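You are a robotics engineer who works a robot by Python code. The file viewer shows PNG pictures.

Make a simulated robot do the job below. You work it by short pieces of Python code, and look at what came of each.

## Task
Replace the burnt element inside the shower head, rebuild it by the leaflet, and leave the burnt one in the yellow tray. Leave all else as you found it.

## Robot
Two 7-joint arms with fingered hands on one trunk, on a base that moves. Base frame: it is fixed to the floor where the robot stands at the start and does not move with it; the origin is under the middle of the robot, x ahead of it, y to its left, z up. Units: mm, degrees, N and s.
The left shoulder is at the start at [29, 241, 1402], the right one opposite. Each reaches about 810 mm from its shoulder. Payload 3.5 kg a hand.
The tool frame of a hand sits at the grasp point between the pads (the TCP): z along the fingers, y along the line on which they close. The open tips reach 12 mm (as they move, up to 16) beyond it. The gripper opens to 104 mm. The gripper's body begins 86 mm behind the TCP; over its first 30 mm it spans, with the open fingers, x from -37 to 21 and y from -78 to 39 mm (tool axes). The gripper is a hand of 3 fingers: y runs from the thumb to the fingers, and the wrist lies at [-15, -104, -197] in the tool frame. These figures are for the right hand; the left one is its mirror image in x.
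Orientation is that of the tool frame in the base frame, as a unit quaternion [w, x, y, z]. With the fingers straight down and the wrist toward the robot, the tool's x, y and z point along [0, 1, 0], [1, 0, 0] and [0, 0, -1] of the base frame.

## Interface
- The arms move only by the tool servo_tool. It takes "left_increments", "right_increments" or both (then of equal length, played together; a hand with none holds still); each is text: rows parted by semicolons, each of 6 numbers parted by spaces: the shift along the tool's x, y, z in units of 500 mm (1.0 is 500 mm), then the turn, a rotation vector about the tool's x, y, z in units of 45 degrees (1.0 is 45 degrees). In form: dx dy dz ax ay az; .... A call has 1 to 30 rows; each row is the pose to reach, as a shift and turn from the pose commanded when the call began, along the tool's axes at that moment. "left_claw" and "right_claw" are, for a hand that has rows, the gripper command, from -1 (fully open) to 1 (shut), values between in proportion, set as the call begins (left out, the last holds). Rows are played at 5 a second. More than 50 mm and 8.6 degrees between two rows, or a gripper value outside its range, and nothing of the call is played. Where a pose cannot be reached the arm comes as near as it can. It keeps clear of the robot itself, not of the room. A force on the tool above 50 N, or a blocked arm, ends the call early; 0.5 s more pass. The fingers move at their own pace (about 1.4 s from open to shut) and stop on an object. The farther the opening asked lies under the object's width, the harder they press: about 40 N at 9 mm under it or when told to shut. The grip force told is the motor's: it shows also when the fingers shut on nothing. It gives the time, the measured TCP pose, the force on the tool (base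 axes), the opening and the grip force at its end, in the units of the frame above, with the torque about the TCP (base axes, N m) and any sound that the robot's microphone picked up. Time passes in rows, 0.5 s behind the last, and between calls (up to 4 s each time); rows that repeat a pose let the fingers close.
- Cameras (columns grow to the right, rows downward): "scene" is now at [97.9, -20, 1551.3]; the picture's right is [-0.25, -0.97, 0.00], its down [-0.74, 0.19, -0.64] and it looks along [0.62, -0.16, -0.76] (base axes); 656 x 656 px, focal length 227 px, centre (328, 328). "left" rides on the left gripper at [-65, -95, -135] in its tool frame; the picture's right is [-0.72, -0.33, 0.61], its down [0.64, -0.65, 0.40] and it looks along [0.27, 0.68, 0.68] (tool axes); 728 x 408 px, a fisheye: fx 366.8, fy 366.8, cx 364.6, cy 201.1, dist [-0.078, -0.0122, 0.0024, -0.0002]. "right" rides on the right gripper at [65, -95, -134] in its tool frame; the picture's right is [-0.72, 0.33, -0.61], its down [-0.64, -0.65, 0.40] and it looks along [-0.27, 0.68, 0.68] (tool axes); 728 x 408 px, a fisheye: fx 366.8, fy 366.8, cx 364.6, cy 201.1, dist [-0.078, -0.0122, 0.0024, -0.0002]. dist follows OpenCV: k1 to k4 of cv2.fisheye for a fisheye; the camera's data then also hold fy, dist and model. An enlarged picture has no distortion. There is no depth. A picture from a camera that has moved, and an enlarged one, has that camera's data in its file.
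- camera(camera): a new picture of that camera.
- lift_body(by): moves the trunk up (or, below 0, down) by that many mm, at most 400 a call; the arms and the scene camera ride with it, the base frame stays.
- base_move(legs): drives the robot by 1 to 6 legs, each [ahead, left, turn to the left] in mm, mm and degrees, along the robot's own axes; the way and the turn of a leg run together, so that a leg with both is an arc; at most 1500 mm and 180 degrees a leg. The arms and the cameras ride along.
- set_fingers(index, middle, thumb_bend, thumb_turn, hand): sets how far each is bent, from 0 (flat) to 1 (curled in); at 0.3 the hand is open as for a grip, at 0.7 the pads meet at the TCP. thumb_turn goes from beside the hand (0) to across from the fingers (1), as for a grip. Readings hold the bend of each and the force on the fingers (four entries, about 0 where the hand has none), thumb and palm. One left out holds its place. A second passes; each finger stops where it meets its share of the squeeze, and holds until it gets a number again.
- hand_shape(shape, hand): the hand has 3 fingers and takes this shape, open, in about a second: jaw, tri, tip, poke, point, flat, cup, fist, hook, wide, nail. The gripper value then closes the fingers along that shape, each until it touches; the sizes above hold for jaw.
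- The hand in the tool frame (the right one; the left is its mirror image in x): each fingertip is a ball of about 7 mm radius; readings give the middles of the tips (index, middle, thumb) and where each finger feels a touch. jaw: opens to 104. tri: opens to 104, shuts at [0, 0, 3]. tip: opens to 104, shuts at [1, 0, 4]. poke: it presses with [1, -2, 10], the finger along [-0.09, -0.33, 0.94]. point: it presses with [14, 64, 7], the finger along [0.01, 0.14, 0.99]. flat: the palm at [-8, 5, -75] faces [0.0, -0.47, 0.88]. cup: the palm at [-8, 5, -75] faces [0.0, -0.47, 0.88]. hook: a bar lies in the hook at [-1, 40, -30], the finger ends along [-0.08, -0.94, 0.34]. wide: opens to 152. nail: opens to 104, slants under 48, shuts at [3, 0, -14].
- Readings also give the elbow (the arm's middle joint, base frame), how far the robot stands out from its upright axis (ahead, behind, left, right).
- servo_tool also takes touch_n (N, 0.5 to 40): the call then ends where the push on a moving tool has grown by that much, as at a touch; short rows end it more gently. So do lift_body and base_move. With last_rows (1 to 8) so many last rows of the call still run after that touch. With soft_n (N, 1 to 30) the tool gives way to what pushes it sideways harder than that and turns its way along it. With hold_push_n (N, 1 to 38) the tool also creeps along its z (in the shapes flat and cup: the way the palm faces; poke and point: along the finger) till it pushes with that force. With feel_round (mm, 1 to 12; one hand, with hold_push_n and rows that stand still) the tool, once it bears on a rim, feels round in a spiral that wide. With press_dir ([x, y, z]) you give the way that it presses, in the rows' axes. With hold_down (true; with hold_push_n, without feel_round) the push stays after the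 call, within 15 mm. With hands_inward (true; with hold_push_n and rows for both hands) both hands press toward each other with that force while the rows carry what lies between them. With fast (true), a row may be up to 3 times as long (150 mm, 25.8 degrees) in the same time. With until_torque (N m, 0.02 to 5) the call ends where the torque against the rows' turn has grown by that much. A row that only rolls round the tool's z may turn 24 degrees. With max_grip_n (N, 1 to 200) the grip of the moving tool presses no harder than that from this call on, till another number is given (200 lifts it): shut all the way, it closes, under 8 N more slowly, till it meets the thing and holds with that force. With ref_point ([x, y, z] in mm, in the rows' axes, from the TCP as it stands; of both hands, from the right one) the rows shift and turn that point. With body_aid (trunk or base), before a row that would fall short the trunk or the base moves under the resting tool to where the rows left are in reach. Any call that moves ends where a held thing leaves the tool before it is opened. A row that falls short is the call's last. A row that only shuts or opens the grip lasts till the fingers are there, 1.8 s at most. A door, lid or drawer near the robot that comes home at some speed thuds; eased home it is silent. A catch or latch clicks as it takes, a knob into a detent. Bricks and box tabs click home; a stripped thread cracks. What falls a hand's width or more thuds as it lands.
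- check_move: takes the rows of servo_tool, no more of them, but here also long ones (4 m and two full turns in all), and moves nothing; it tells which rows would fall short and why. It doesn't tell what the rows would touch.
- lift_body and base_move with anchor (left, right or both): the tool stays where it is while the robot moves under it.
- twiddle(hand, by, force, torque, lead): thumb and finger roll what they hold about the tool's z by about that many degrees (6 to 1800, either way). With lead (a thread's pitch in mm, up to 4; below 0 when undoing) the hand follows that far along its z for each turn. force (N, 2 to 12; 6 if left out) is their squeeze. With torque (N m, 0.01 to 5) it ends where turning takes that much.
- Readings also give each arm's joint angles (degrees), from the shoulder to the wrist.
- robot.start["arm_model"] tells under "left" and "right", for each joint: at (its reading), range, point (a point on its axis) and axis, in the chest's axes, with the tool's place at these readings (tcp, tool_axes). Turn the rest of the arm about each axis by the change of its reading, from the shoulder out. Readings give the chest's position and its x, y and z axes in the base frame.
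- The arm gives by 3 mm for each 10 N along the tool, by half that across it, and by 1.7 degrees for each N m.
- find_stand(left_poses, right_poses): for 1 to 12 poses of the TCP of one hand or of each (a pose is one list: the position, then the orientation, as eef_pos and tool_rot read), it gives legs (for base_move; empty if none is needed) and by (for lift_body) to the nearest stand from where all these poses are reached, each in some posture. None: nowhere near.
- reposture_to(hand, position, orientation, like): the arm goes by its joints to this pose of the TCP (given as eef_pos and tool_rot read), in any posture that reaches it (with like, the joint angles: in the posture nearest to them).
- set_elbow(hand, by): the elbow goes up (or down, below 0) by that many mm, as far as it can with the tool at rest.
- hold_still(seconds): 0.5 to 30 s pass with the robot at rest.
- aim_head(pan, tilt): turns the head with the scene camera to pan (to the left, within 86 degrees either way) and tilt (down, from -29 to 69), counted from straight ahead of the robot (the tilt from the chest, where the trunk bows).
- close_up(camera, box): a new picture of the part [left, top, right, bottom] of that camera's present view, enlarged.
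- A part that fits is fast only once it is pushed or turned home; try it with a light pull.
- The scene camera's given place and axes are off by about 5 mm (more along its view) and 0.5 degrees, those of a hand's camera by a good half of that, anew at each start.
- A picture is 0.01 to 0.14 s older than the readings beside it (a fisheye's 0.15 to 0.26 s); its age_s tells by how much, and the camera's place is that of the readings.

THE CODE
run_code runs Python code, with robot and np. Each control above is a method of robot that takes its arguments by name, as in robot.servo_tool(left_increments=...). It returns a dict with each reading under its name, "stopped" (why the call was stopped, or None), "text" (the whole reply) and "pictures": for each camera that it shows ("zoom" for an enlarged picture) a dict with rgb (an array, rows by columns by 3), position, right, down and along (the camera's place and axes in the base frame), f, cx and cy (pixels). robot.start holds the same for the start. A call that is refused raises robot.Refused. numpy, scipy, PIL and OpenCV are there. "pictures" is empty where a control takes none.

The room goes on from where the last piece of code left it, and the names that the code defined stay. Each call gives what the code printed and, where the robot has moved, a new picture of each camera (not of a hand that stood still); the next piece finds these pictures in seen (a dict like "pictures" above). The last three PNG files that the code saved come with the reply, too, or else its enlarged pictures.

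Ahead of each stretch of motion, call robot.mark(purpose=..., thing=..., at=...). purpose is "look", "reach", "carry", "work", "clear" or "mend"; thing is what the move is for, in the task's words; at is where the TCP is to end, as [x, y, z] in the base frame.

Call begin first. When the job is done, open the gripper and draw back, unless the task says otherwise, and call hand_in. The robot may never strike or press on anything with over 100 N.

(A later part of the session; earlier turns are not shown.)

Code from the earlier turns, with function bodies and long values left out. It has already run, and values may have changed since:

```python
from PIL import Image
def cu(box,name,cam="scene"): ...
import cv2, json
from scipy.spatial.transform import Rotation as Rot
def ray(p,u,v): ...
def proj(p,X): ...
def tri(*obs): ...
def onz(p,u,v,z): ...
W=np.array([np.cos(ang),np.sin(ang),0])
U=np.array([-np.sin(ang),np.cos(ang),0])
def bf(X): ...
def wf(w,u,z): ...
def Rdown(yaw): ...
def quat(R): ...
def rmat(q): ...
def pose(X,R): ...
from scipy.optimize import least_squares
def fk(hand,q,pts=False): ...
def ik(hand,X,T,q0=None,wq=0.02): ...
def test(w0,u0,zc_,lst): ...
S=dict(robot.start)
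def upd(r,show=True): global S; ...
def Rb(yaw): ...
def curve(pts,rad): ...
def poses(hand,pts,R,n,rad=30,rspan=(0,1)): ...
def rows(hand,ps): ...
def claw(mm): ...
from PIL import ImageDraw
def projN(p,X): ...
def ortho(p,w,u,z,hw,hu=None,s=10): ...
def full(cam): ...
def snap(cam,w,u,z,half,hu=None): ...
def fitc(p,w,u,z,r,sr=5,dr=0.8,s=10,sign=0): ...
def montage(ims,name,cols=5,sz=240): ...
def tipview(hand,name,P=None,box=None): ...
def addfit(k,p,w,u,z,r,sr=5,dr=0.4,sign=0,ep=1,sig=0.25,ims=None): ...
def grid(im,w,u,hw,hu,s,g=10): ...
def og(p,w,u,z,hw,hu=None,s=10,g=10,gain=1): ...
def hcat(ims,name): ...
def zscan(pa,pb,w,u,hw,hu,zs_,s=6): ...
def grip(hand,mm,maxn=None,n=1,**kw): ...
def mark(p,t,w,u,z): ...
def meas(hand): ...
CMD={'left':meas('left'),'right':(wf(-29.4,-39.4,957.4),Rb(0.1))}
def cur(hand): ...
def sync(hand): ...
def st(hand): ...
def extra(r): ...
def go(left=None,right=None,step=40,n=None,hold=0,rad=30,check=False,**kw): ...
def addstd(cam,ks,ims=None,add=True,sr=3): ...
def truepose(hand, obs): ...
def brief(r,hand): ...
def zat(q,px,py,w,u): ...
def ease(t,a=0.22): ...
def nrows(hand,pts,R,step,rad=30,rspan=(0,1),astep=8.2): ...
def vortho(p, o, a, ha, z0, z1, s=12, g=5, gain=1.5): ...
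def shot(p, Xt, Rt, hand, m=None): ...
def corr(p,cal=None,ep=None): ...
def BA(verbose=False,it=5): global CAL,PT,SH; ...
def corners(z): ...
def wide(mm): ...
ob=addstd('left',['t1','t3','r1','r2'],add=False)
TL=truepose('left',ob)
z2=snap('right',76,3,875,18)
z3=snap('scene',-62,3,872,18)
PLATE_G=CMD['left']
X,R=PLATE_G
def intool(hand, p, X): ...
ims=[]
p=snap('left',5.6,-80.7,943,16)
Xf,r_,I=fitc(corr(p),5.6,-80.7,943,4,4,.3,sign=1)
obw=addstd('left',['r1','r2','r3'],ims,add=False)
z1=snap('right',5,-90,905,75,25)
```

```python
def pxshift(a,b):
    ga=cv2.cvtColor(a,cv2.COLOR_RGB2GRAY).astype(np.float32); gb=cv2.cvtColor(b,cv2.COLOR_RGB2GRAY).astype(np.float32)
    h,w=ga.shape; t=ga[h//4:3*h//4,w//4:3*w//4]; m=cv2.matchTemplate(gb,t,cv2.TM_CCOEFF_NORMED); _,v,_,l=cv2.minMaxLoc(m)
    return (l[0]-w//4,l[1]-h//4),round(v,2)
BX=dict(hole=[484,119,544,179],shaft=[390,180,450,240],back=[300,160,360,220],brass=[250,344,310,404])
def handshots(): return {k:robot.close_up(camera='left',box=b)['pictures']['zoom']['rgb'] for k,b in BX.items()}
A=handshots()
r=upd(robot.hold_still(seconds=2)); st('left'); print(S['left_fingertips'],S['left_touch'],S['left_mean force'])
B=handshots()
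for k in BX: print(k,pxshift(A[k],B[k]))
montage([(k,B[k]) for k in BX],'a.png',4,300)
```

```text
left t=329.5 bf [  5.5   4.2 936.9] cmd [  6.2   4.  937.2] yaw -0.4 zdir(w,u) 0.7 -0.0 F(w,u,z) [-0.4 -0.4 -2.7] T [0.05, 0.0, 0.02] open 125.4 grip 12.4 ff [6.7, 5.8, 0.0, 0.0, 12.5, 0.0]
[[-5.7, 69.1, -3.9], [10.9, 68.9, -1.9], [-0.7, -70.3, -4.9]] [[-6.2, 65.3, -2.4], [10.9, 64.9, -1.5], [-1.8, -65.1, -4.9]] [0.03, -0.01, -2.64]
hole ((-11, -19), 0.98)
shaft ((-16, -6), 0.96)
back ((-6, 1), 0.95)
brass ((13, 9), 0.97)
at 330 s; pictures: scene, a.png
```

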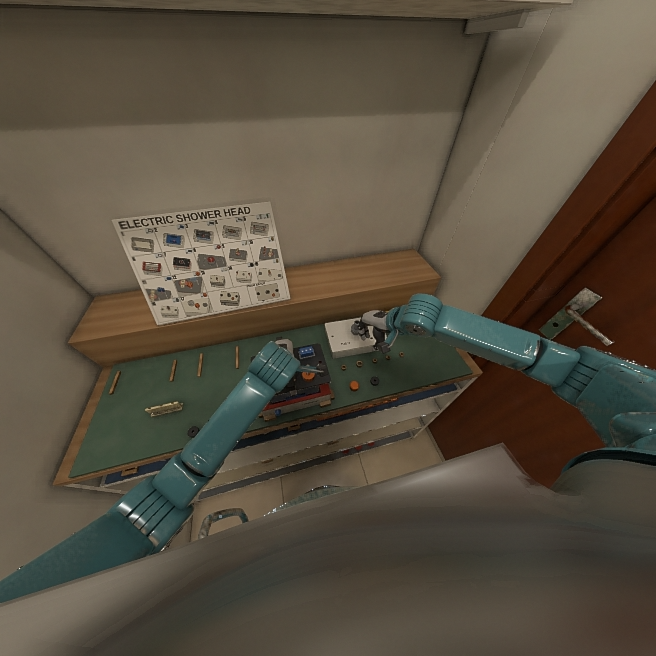

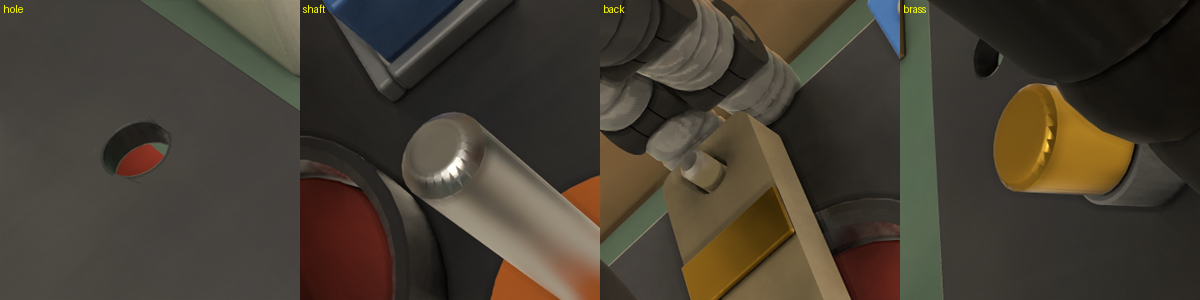

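```python
r=upd(robot.hold_still(seconds=2)); st('left'); print(S['left_fingertips'],S['left_touch'],S['left_mean force'])
Cc=handshots()
for k in BX: print(k,pxshift(B[k],Cc[k]))
montage([(k,Cc[k]) for k in BX],'a.png',4,300)
```

```text
left t=331.5 bf [  5.5   3.9 936.9] cmd [  6.2   4.  937.2] yaw -0.4 zdir(w,u) 0.7 -0.0 F(w,u,z) [ 0.5 -0.7 -0.2] T [0.01, 0.0, 0.0] open 113.2 grip 0.1 ff [0.0, 0.1, 0.1, 0.0, 0.1, 0.0]
[[-5.8, 62.1, -0.1], [10.6, 61.4, 2.5], [-0.5, -63.4, -0.1]] [[-6.2, 65.3, -2.4], [10.9, 64.9, -1.5], [-1.8, -65.1, -4.9]] [-0.23, -0.08, -1.35]
hole ((-93, -23), 0.28)
shaft ((-178, 182), 0.48)
back ((61, 89), 0.17)
brass ((99, -54), 0.49)
at 332 s; pictures: scene, left, a.png
```

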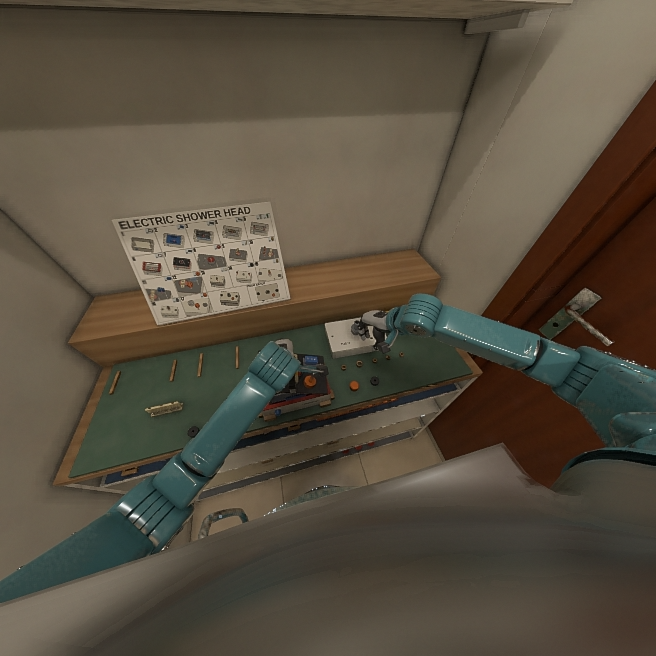

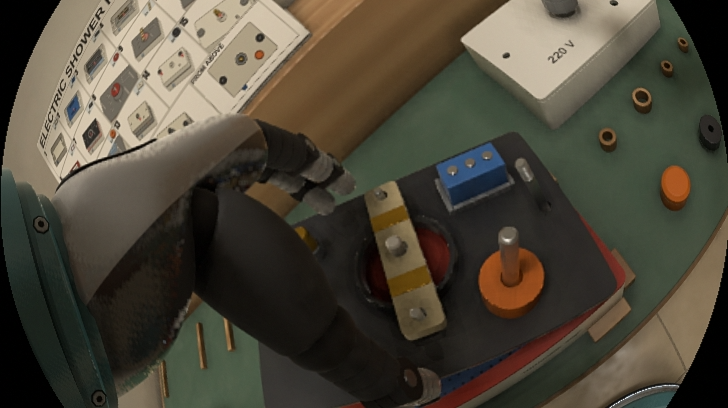

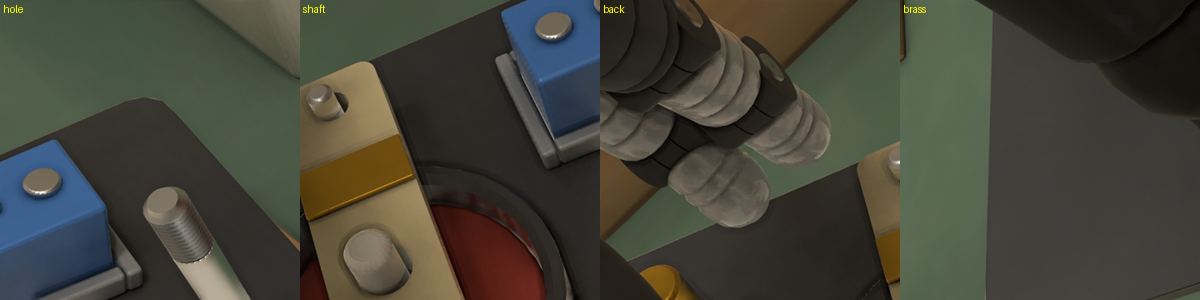

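```python
print(r['text'][-400:])
full('right'); full('scene'); full('left')
def br(z,g=1.4): return Image.fromarray((255*(z['rgb']/255.)**(1/g)).astype(np.uint8))
M1=snap('right',5,-10,895,75,100); br(M1).save('a.png')
M2=snap('scene',5,5,895,80,115); br(M2).save('b.png')
M3=cu([230,110,640,408],'c.png','left'); M3=dict(M3); M3['cam']='left'; br(M3).save('c.png')
```

```text
22.5, 2.3]]
right_joint angles: [34.2, 52.2, -50.6, 111.9, 34.8, -59.8, 37.5]
right_elbow: [259.6, -529.7, 1157.3]
trunk travel left (down, up): [-417.0, 337.0]
robot x, y, heading: [292.8, -46.8, -23.2]
stands out: [525.0, 240.0, 308.0, 541.0]
chest position: [308.7, -51.9, 1322.5]
chest axes: [[0.9187, -0.3914, -0.053], [0.392, 0.92, 0.0], [0.0488, -0.0208, 0.9986]]
head pan, tilt: [-14.6, 49.9]
at 332 s; pictures: a.png, b.png, c.png
```

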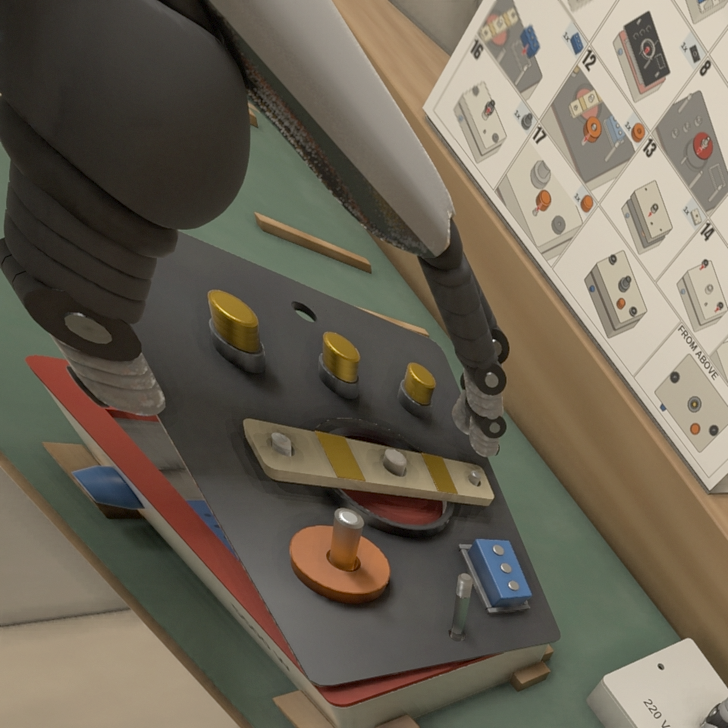

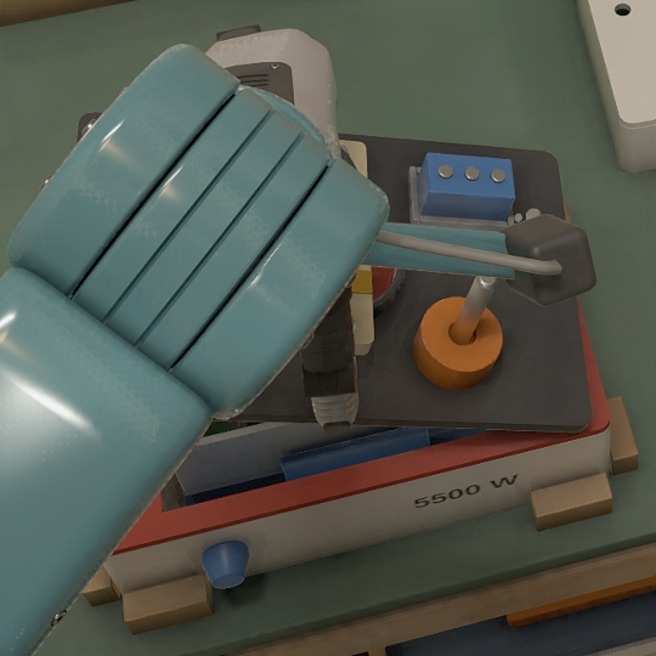

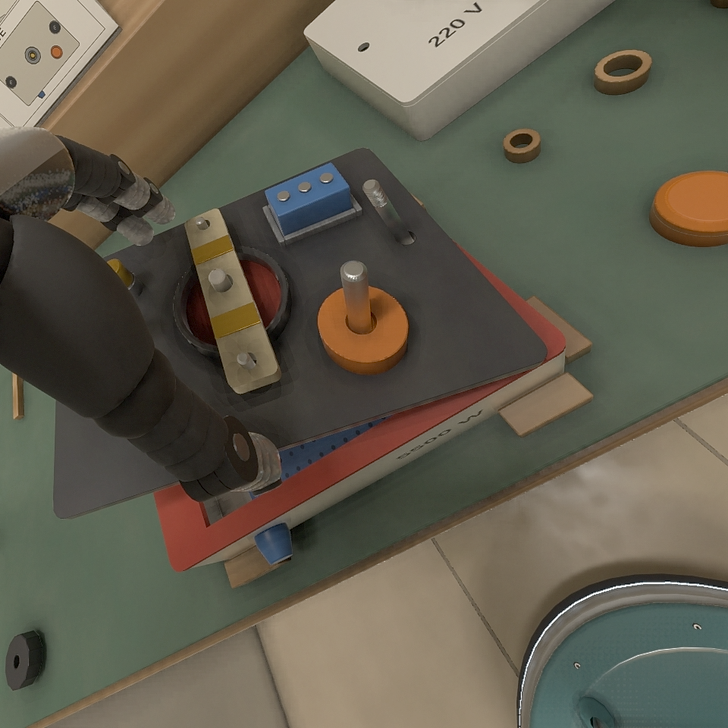

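```python
obl=addstd('left',['r1','r2','r3'],add=False); TL=truepose('left',obl)
obr=addstd('right',['r1','r2','r3','r4'],add=False); TR=truepose('right',obr)
m1=shot(M1,*TR,'right'); m3=shot(M3,*TL,'left'); m2=corr(M2)
pts=dict(shaft=[(m3,354,270),(m1,348,517),(m2,484,284)],stem=[(m3,218,277),(m1,394,455)],pinB=[(m3,201,219),(m1,476,475)],pinF=[(m3,243,358),(m1,281,437)],holeR=[(m3,406,238),(m1,457,633)],t1=[(m3,284,196),(m1,498,550),(m2,445,172)],t3=[(m3,326,178),(m1,515,586),(m2,497,176)])
for k,o in pts.items(): X,e=tri(*o); print(k,bf(X),e)
# plate frame: x=w,y=u,z=up, origin top centre
B0=np.stack([W,U,[0,0,1.]],1)
def PP(x): return wf(*x[:3]),B0@Rot.from_rotvec(np.radians(x[3:6])).as_matrix()
def model(x): return dict(shaft=[-36,-45.5,x[6]],pinB=[38,0,x[7]],pinF=[-38,0,x[7]],holeR=[0,-85,0],holeL=[0,85,0],cF=[-32,52.5,x[8]],cM=[0,52.5,x[8]],cB=[32,52.5,x[8]],stem=[0,0,x[9]])
obs=[(k,)+o for k in ('shaft','stem','pinB','pinF','holeR') for o in pts[k]]+[('holeL',m1,304,311),('cF',m1,232,302),('cM',m1,340,345),('cB',m1,419,373)]
def f(x):
    o,R=PP(x); M=model(x); return np.concatenate([projN(p,o+R@np.array(M[k]))-[a,b] for k,p,a,b in obs])
s=least_squares(f,[10,0,905,17,0,-5,52,24,22,28],loss='soft_l1',f_scale=2); print(np.round(s.x,2),np.round(s.fun,1)); PX=s.x[:6]
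def rrect(hw=65,hu=100,r=6):
    out=[]
    for (cw,cu_,a0) in ((hw-r,hu-r,0),(-hw+r,hu-r,90),(-hw+r,-hu+r,180),(hw-r,-hu+r,270)):
        out+=[[cw+r*np.cos(np.radians(a)),cu_+r*np.sin(np.radians(a)),0] for a in np.linspace(a0,a0+90,4)]
    return np.array(out+out[:1])
def circ(c,r,n=36): return np.array([[c[0]+r*np.cos(t),c[1]+r*np.sin(t),c[2]] for t in np.linspace(0,2*np.pi,n+1)])
def drawplate(p,x,g=1.6,hc=9.5):
    o,R=PP(x); I=br(p,g); d=ImageDraw.Draw(I,'RGBA'); q=corr(p)
    for c in (rrect(),circ([0,85,0],3.9),circ([0,-85,0],3.9),circ([0,0,hc],27),circ([0,0,0],27)):
        d.line([tuple(v) for v in projN(q,o+c@R.T)],fill=(0,255,255,170))
    return I
drawplate(m1,PX).save('a.png'); drawplate(m3,PX).save('b.png'); drawplate(M2,PX).save('c.png')
```

```text
left r1 [0.4 0.1 0. ] 4.81
  left r2 [ 0.4 -0.   0. ] 6.78
  left r3 [ 0.3 -0.1  0. ] 3.78
  true [  5.3   3.6 936.7] cmd [  6.2   4.  937.2] read [  5.5   3.9 936.9] drot [0. 0. 0.] cost 0.2
  right r1 [1.6 0.1 0. ] 4.81
  right r2 [1.6 0.1 0. ] 6.81
  right r3 [ 1.5 -0.1  0. ] 3.8
  right r4 [ 1.5 -0.1  0. ] 3.79
  true [  26.7 -234.5  949.4] cmd [  30. -235.  950.] read [  27.9 -234.4  949.8] drot [0.  0.1 0. ] cost 1.1
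shaft [-25.2 -55.6 940.7] [1.1, 0.3, 1.1]
stem [ 15.7 -10.8 931.3] [0.3, 0.3]
pinB [ 53.7 -15.7 927.1] [0.0, 0.0]
pinF [-20.5  -4.1 929.9] [0.1, 0.1]
holeR [  4.7 -81.4 879.3] [0.3, 0.3]
t1 [ 44.8 -53.1 909.5] [0.4, 0.1, 0.3]
t3 [ 42.9 -73.7 901.6] [0.2, 0.2, 0.3]
[ 16.6  -1.8 904.9  18.1   1.6  -8.   50.6  24.7  24.1  26.7] [-1.   3.3 -0.1  0.6  1.4 -3.  -1.1 -0.3  1.3  1.4 -1.3  1.4 -0.3 -0.6  0.3 -0.1 -1.1 -0.2  0.6 -0.2 -0.4  1.4 -0.4 -0.2 -0.7  1.8  0.8 -1.4  2.3 -0.1]
at 332 s; pictures: a.png, b.png, c.png
```

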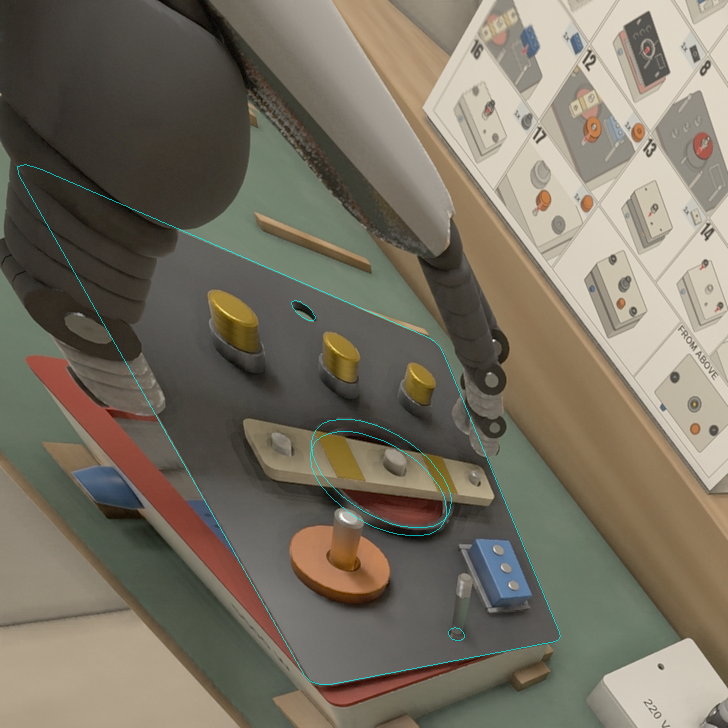

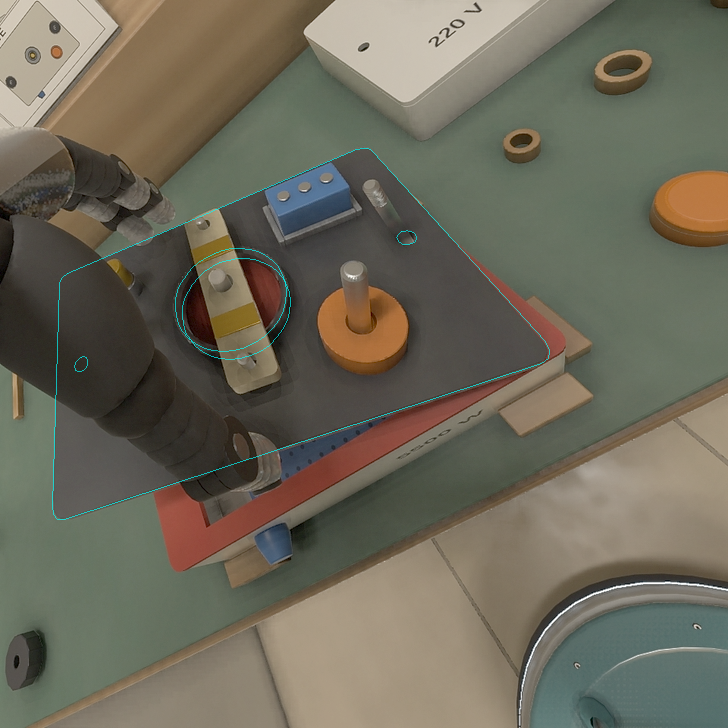

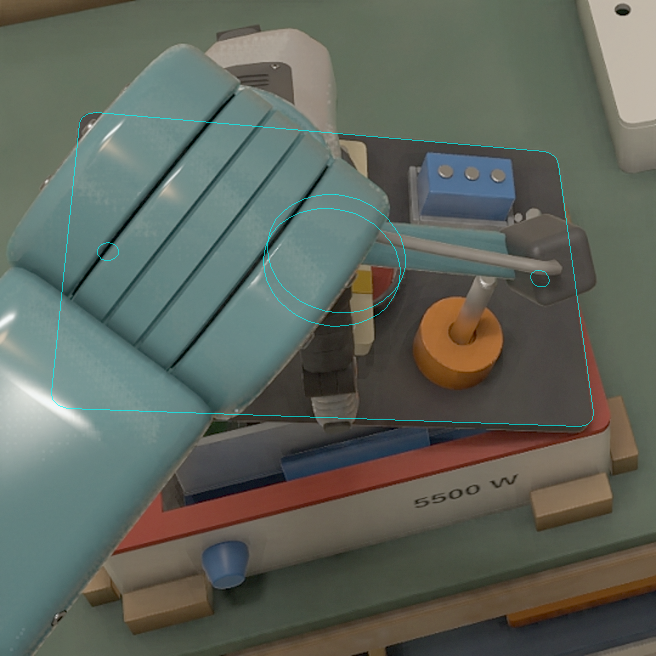

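```python
def portho(p,x,c,h,hw,hu=None,s=10,gain=2,g=5):
    o,R=PP(x); hu=hu or hw
    a=c[0]+hw-(np.arange(int(2*hw*s))+.5)/s; b=c[1]+hu-(np.arange(int(2*hu*s))+.5)/s
    X=o+a[:,None,None]*R[:,0]+b[None,:,None]*R[:,1]+h*R[:,2]
    uv=(projN(corr(p),X)-.5).astype(np.float32); im=cv2.remap(p['rgb'],uv[...,0],uv[...,1],cv2.INTER_CUBIC)
    return grid((255*(im/255.)**(1/gain)).astype(np.uint8),c[0],c[1],hw,hu,s,g)
c1=shot(snap('right',16,-4,910,34),*TR,'right'); c3=shot(snap('left',16,-4,910,34),*TL,'left')
montage([('R h0',portho(c1,PX,(0,0),0,35,s=7)),('R h8',portho(c1,PX,(0,0),8,35,s=7)),('L h0',portho(c3,PX,(0,0),0,35,s=7)),('L h8',portho(c3,PX,(0,0),8,35,s=7))],'a.png',2,490)
o,R=PP(PX); print(R.T@(c1['position']-o),R.T@(c3['position']-o))
```

```text
[ -84.7 -141.6  236.5] [-104.   -20.2  169.6]
at 332 s; pictures: a.png
```

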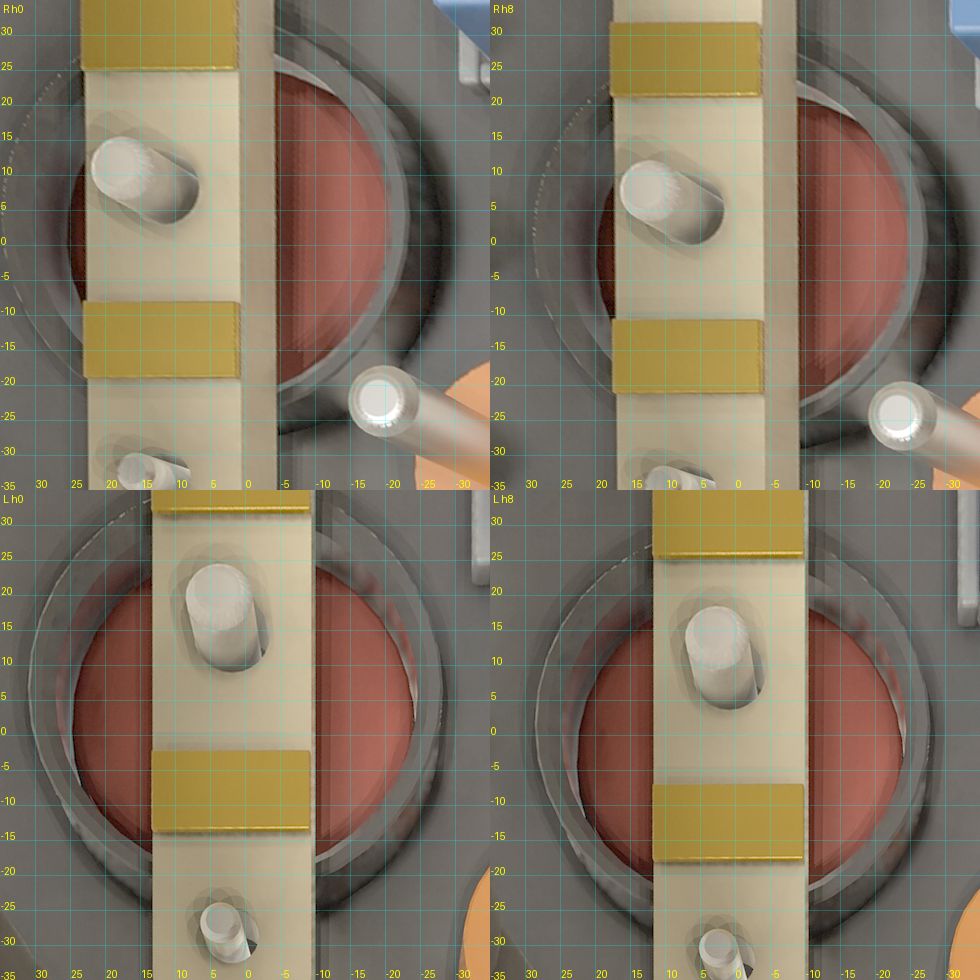

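```python
TH=11.
def cupgrasp(o,R,h,th=TH):
    a=np.radians(-90+th); y=R@np.array([np.cos(a),np.sin(a),0]); z=-R[:,2]; x=np.cross(y,z); T=np.stack([x,y,z],1)
    return o+h*R[:,2]-2.2*x+0.5*y,T
o,R=PP(PX); Xh,Th=cupgrasp(o,R,56.5); print(bf(Xh))
X,_=CMD['left']
D=dict(pts=[X+[0,0,55],Xh+[0,0,22],Xh],R=Th,rspan=(0.25,0.95),mm=58)
go(left=D,check=True)
mark("mend","black plate",*bf(Xh))
r=upd(robot.hand_shape(shape='jaw',hand='left')); extra(r)
go(left=D,rad=20,max_grip_n=25)
print(S['left_fingertips'],S['left_gripper_width'],S['left_joint angles'])
full('right'); full('scene'); full('left')
b=bf(Xh); h1=snap('scene',b[0],b[1],b[2]+10,60,80); br(h1,1.7).save('a.png'); h2=snap('right',b[0],b[1],b[2]-10,60,60); br(h2,1.7).save('b.png'); h3=dict(cu([280,130,520,370],'c.png','left')); h3['cam']='left'; br(h3,1.7).save('c.png')
```

```text
[ 14.8 -20.  958.4]
20 every row is in reach
left fingertips at the last pose, as now bent (base frame): [[670.0, -290.0, 938.0], [687.0, -295.0, 937.0], [717.0, -180.0, 978.0]]
left t=337.5 bf [ 14.9 -21.  958.1] cmd [ 14.8 -20.  958.4] yaw -86.9 zdir(w,u) -0.3 18.1 F(w,u,z) [ 1.1 -1.   0. ] T [0.03, -0.01, 0.01] open 58.0 grip 0.0 ff [0.0, 0.1, 0.0, 0.1, 0.1, 0.0]
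[[-5.9, 36.4, 4.4], [11.0, 36.3, 4.3], [-0.1, -36.7, 2.5]] 58.0 [53.1, 3.0, -56.8, 74.9, 51.9, -86.1, -31.9]
at 338 s; pictures: scene, left, a.png, b.png, c.png
```

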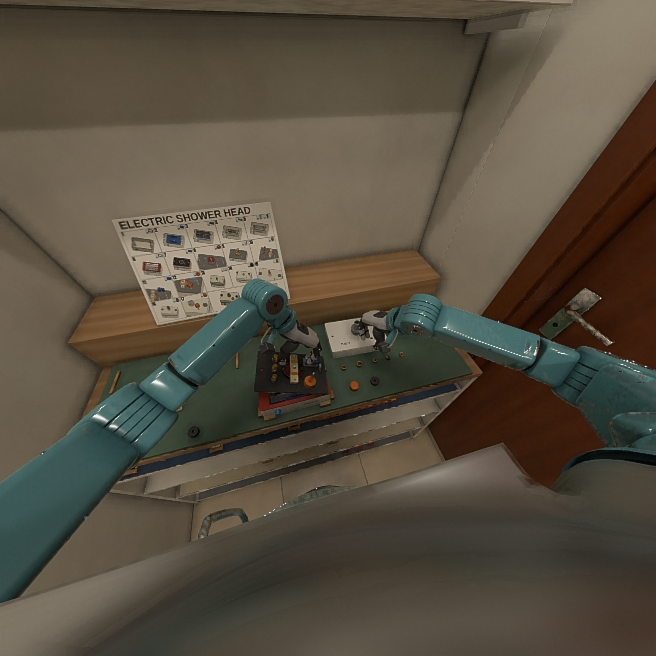

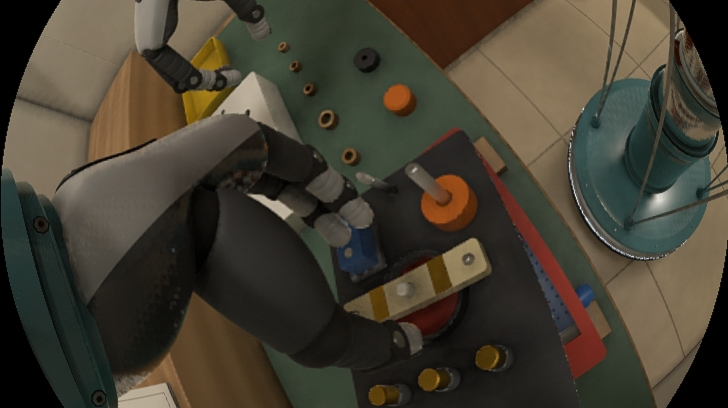

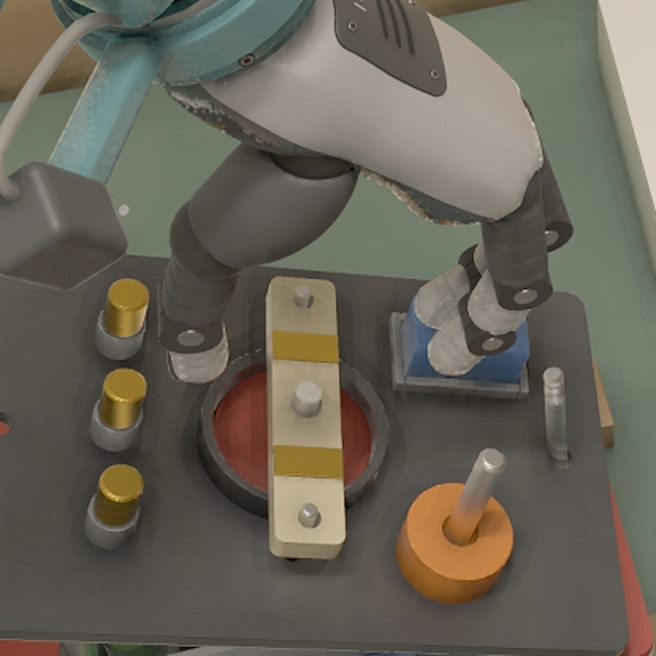

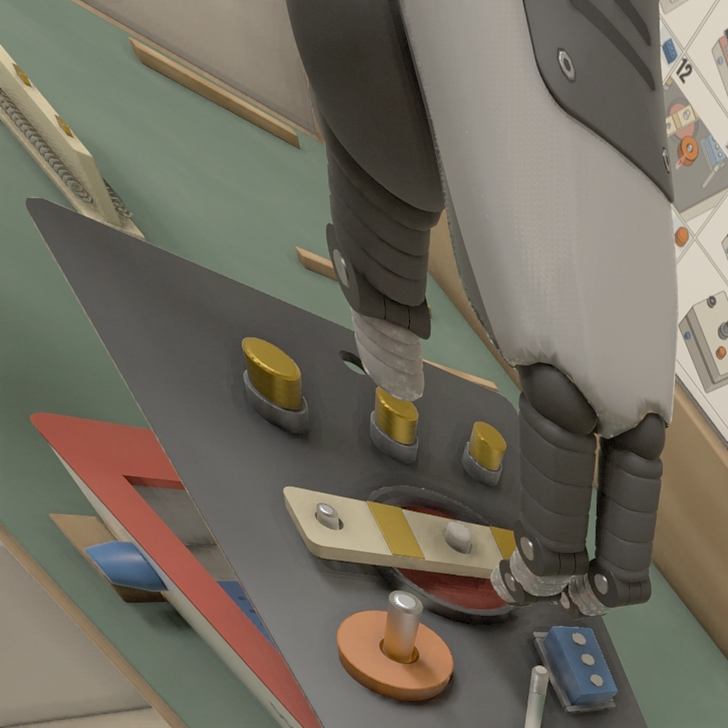

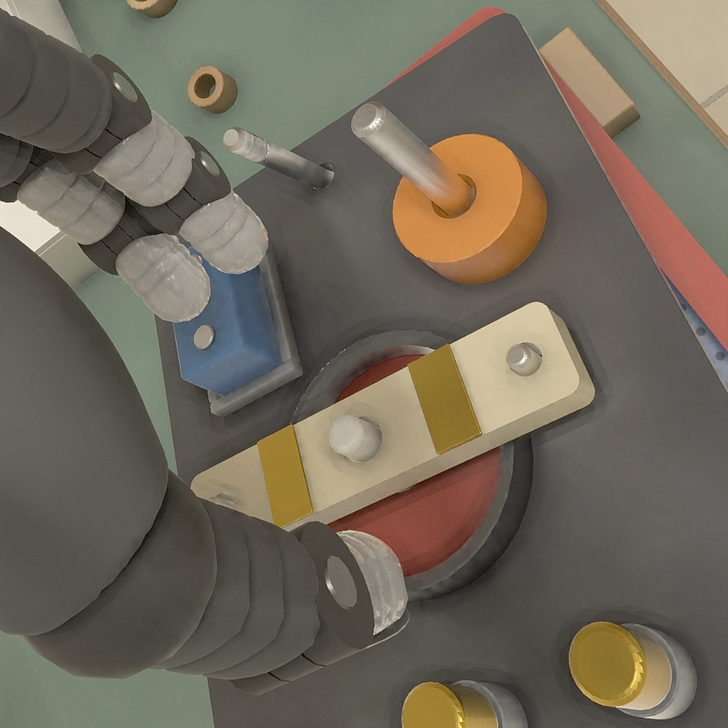

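```python
ims=[]; obl=addstd('left',['r1','r2','r3','r4'],ims,add=False); TL=truepose('left',obl); montage(ims,'c.png',8,140)
obr=addstd('right',['r1','r2','r3','r4'],add=False); TR=truepose('right',obr)
g1=corr(h1); g2=shot(h2,*TR,'right'); g3=shot(h3,*TL,'left')
for k,o in dict(thumbIP=[(g1,189,337),(g2,342,270),(g3,341,582)],idxDIP=[(g1,491,343),(g2,511,584),(g3,210,164)],idxPIP=[(g1,526,296),(g2,528,548),(g3,123,86)]).items():
    X,e=tri(*o); print(k,TL[1].T@(X-TL[0]),e)
def tortho(p,T,xp,y0,y1,z0,z1,s=7,gain=1.8):
    ys=y0+(np.arange(int((y1-y0)*s))+.5)/s; zs_=z0+(np.arange(int((z1-z0)*s))+.5)/s
    X=T[0]+xp*T[1][:,0]+ys[None,:,None]*T[1][:,1]+zs_[:,None,None]*T[1][:,2]
    uv=(projN(p,X)-.5).astype(np.float32); im=cv2.remap(p['rgb'],uv[...,0],uv[...,1],cv2.INTER_CUBIC)
    I=Image.fromarray((255*(im/255.)**(1/gain)).astype(np.uint8)); d=ImageDraw.Draw(I,'RGBA')
    for z in np.arange(np.ceil(z0/10)*10,z1,10): y=(z-z0)*s; d.line([0,y,I.size[0],y],fill=(0,255,255,60)); d.text((1,y-10),'%d'%z,fill=(255,255,0))
    for t in np.arange(np.ceil(y0/10)*10,y1,10): x=(t-y0)*s; d.line([x,0,x,I.size[1]],fill=(0,255,255,60)); d.text((x+1,I.size[1]-12),'%d'%t,fill=(255,255,0))
    return I
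tortho(g1,TL,-3,-70,80,-80,20).save('a.png'); print(TL[1].T@(g1['position']-TL[0]))
drawplate(g3,PX,hc=10).save('b.png')
```

```text
left r1 [0. 1. 0.] 4.77
  left r2 [0.1 1.5 0. ] 6.75
  left r3 [0.2 2.  0. ] 3.77
  left r4 [0.2 2.5 0. ] 3.77
  true [ 14.7 -20.9 958.7] cmd [ 14.8 -20.  958.4] read [ 14.9 -21.  958.1] drot [-0.2  0.1 -0.1] cost 1.3
  right r1 [1.7 0.1 0. ] 4.81
  right r2 [1.6 0.  0. ] 6.78
  right r3 [ 1.6 -0.1  0. ] 3.78
  right r4 [ 1.6 -0.1  0. ] 3.79
  true [  26.7 -234.5  949.5] cmd [  30. -235.  950.] read [  28.  -234.5  949.9] drot [0.  0.1 0. ] cost 1.2
thumbIP [ -8.1 -46.  -17.5] [0.5, 0.1, 0.5]
idxDIP [-13.4  40.5 -10.2] [0.4, 0.2, 0.3]
idxPIP [-16.   42.4 -36.3] [0.2, 0.2, 0.0]
[-332.4 -184.2 -491.8]
at 338 s; pictures: c.png, a.png, b.png
```

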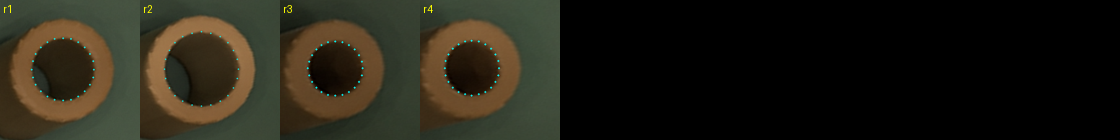

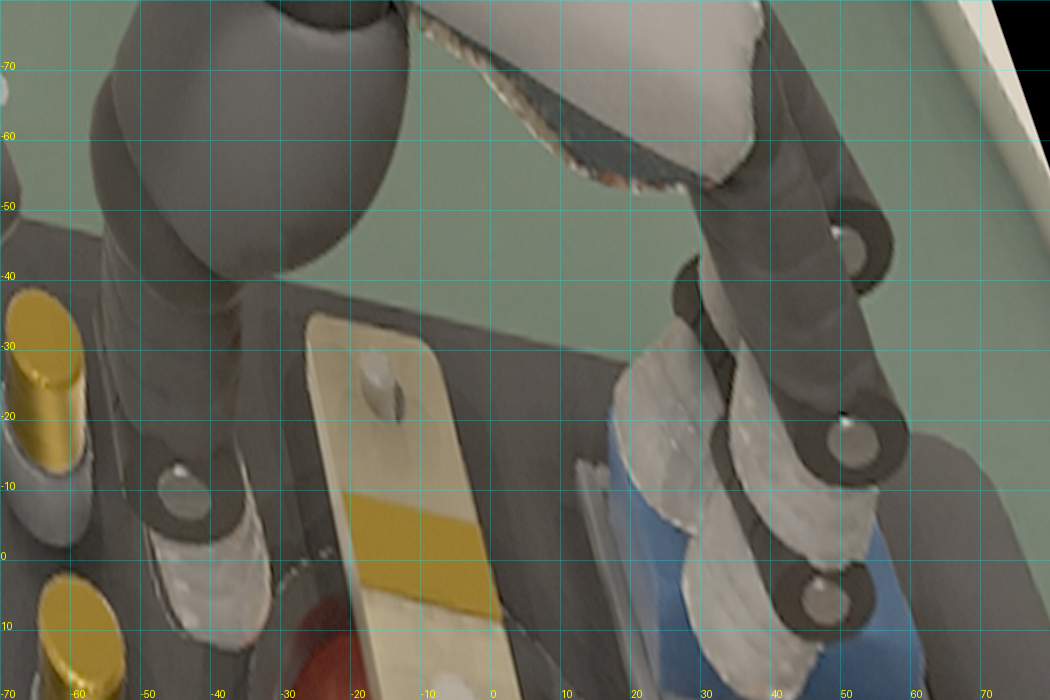

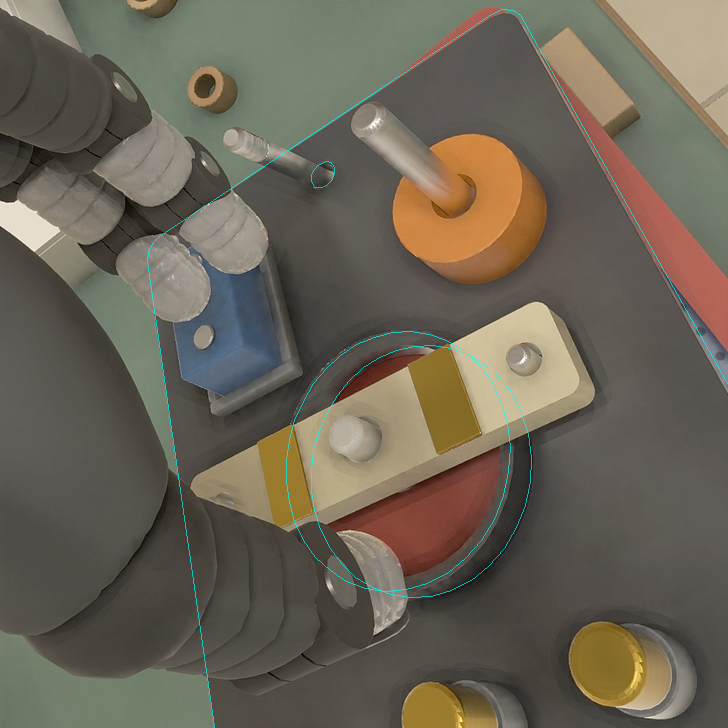

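```python
o,R=PP(PX); off=TL[0]-CMD['left'][0]; print(off)
tiltx=Rot.from_rotvec([np.radians(-1.0),0,0]).as_matrix()
X1,T1=cupgrasp(o,R,19); X2,_=cupgrasp(o,R,9.0); T1=T1@tiltx
mark("mend","black plate",*bf(cupgrasp(o,R,11.5)[0]))
go(left=dict(pts=[X1-off],R=T1),step=12,touch_n=3)
if not S['stopped']: go(left=dict(pts=[X2-off]),n=6,touch_n=1.5)
obl=addstd('left',['r1','r2','r3','r4'],add=False); TL=truepose('left',obl)
print('TCP in plate',R.T@(TL[0]-o),'tips',[R.T@(TL[0]+TL[1]@np.array(t)-o) for t in S['left_fingertips']])
full('right'); full('scene'); full('left')
h1=snap('scene',16,-4,915,45,60); drawplate(h1,PX,hc=10).save('a.png'); h3=dict(cu([280,170,480,370],'c.png','left')); h3['cam']='left'; drawplate(shot(h3,*TL,'left'),PX,hc=10).save('c.png')
```

```text
[-0.4 -0.8  0.3]
left t=339.4 bf [ 15.2  -6.1 921.5] cmd [ 14.6  -7.4 922.5] yaw -86.7 zdir(w,u) -0.1 17.1 F(w,u,z) [-1.1 -0.5  0.3] T [-0.03, -0.01, 0.02] open 58.0 grip 0.1 ff [0.0, 0.0, 0.1, 0.0, 0.1, 0.0]
STOPPED: stopped in row 6 (left hand): the force on the tool changed by as much as was asked; the commanded pose now lies on the row's line, as far along as the tool got
  > left_touch: [-, [18.0, 49.7, -7.2], -]
  > stopped in row 6 (left hand): the force on the tool changed by as much as was asked; the commanded pose now lies on the row's line, as far along as the tool got
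left t=341.1 bf [ 14.3  -4.9 916.2] cmd [ 14.5  -4.3 916.2] yaw -86.7 zdir(w,u) -0.1 17.1 F(w,u,z) [-0.7  0.7 -0.1] T [0.0, -0.05, -0.08] open 58.1 grip 0.0 ff [0.0, 0.6, 0.0, 0.0, 0.1, 0.0]
  left r1 [ 1.1 -1.3  0. ] 4.79
  left r2 [ 1.3 -1.4  0. ] 6.81
  left r3 [ 1.4 -1.6  0. ] 3.81
  left r4 [ 1.6 -1.6  0. ] 3.81
  true [ 13.8  -4.1 915.8] cmd [ 14.5  -4.3 916.2] read [ 14.3  -4.9 916.2] drot [ 0.   0.  -0.1] cost 1.2
TCP in plate [-3.   0.8 11.1] tips [array([ -1.7, -36.1,   7.2]), array([ 14.8, -32.7,   7.3]), array([-10.1,  36.8,   8.1])]
at 341 s; pictures: scene, left, a.png, c.png
```

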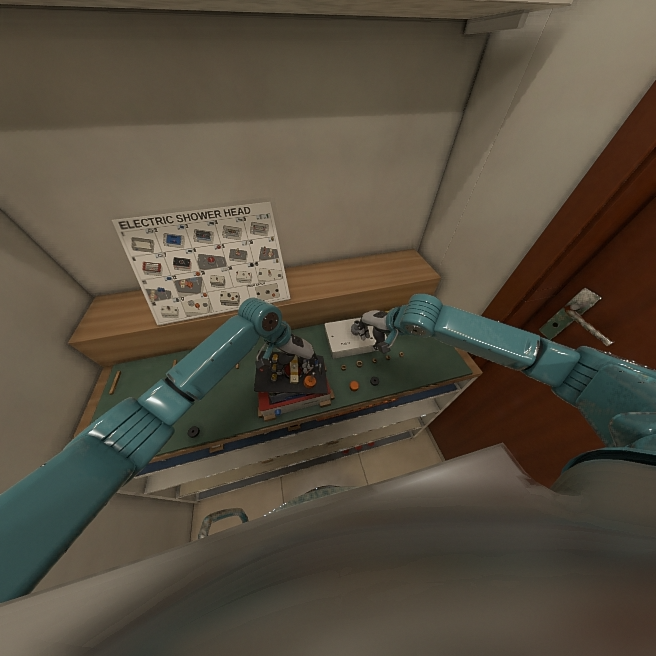

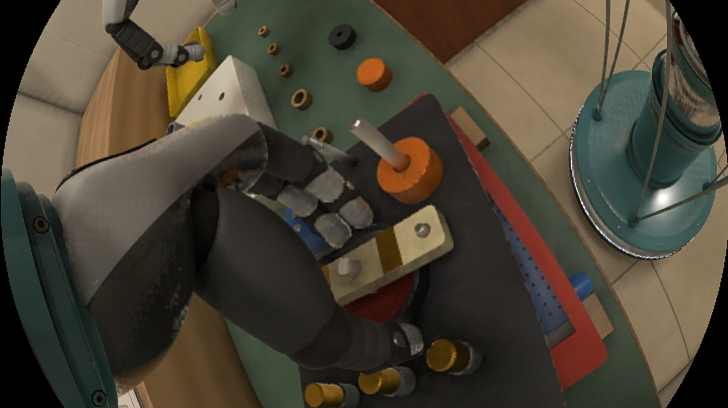

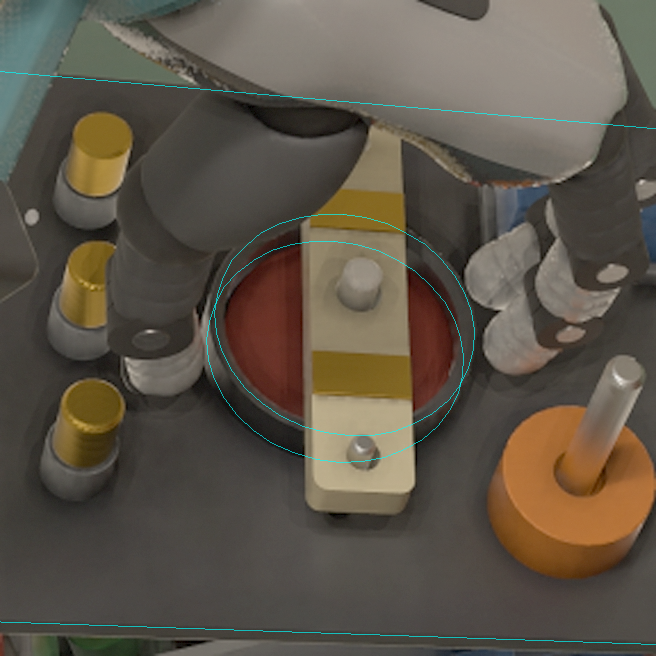

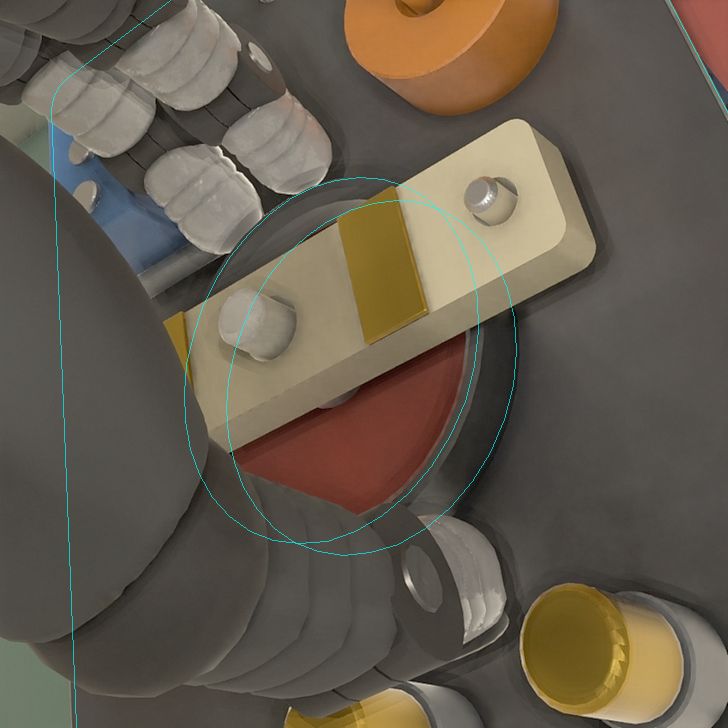

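```python
X,Rr=CMD['left']
go(left=dict(pts=[X+0.7*Rr[:,2]],mm=20),n=2,hold=3,max_grip_n=22)
print(S['left_fingertips'])
obl=addstd('left',['r1','r2','r3','r4'],add=False); TL=truepose('left',obl)
print('TCP in plate',R.T@(TL[0]-o),'tips',[R.T@(TL[0]+TL[1]@np.array(t)-o) for t in S['left_fingertips']])
full('right'); full('scene'); full('left')
h1=snap('scene',16,-4,915,75,110); drawplate(h1,PX,hc=10).save('a.png'); h3=dict(cu([290,70,600,408],'c.png','left')); h3['cam']='left'; drawplate(shot(h3,*TL,'left'),PX,hc=10).save('c.png')
```

```text
> left_touch: [[-4.6, 25.4, 4.1], [11.0, 27.4, 3.9], [-0.7, -27.5, 4.0]]
left t=342.9 bf [ 15.   -5.2 916. ] cmd [ 14.5  -4.1 915.5] yaw -86.7 zdir(w,u) -0.1 17.2 F(w,u,z) [-0.2 -1.   1.5] T [0.1, 0.0, -0.05] open 45.5 grip 22.1 ff [12.2, 8.7, 0.0, 0.0, 24.0, 0.0]
[[-6.8, 29.8, 3.8], [11.2, 31.8, 3.8], [0.1, -32.2, 2.4]]
  left r1 [1.4 0.3 0. ] 4.77
  left r2 [1.5 0.5 0. ] 6.76
  left r3 [1.6 0.7 0. ] 3.77
  left r4 [1.7 0.9 0. ] 3.76
  true [ 13.9  -5.2 916. ] cmd [ 14.5  -4.1 915.5] read [ 15.   -5.2 916. ] drot [-0.1  0.1 -0.1] cost 1.3
TCP in plate [-2.7 -0.1 11.6] tips [array([ -3.7, -30.7,   8.2]), array([ 14.4, -29.2,   8.3]), array([-8.8, 31.4,  8.8])]
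at 343 s; pictures: scene, left, a.png, c.png
```

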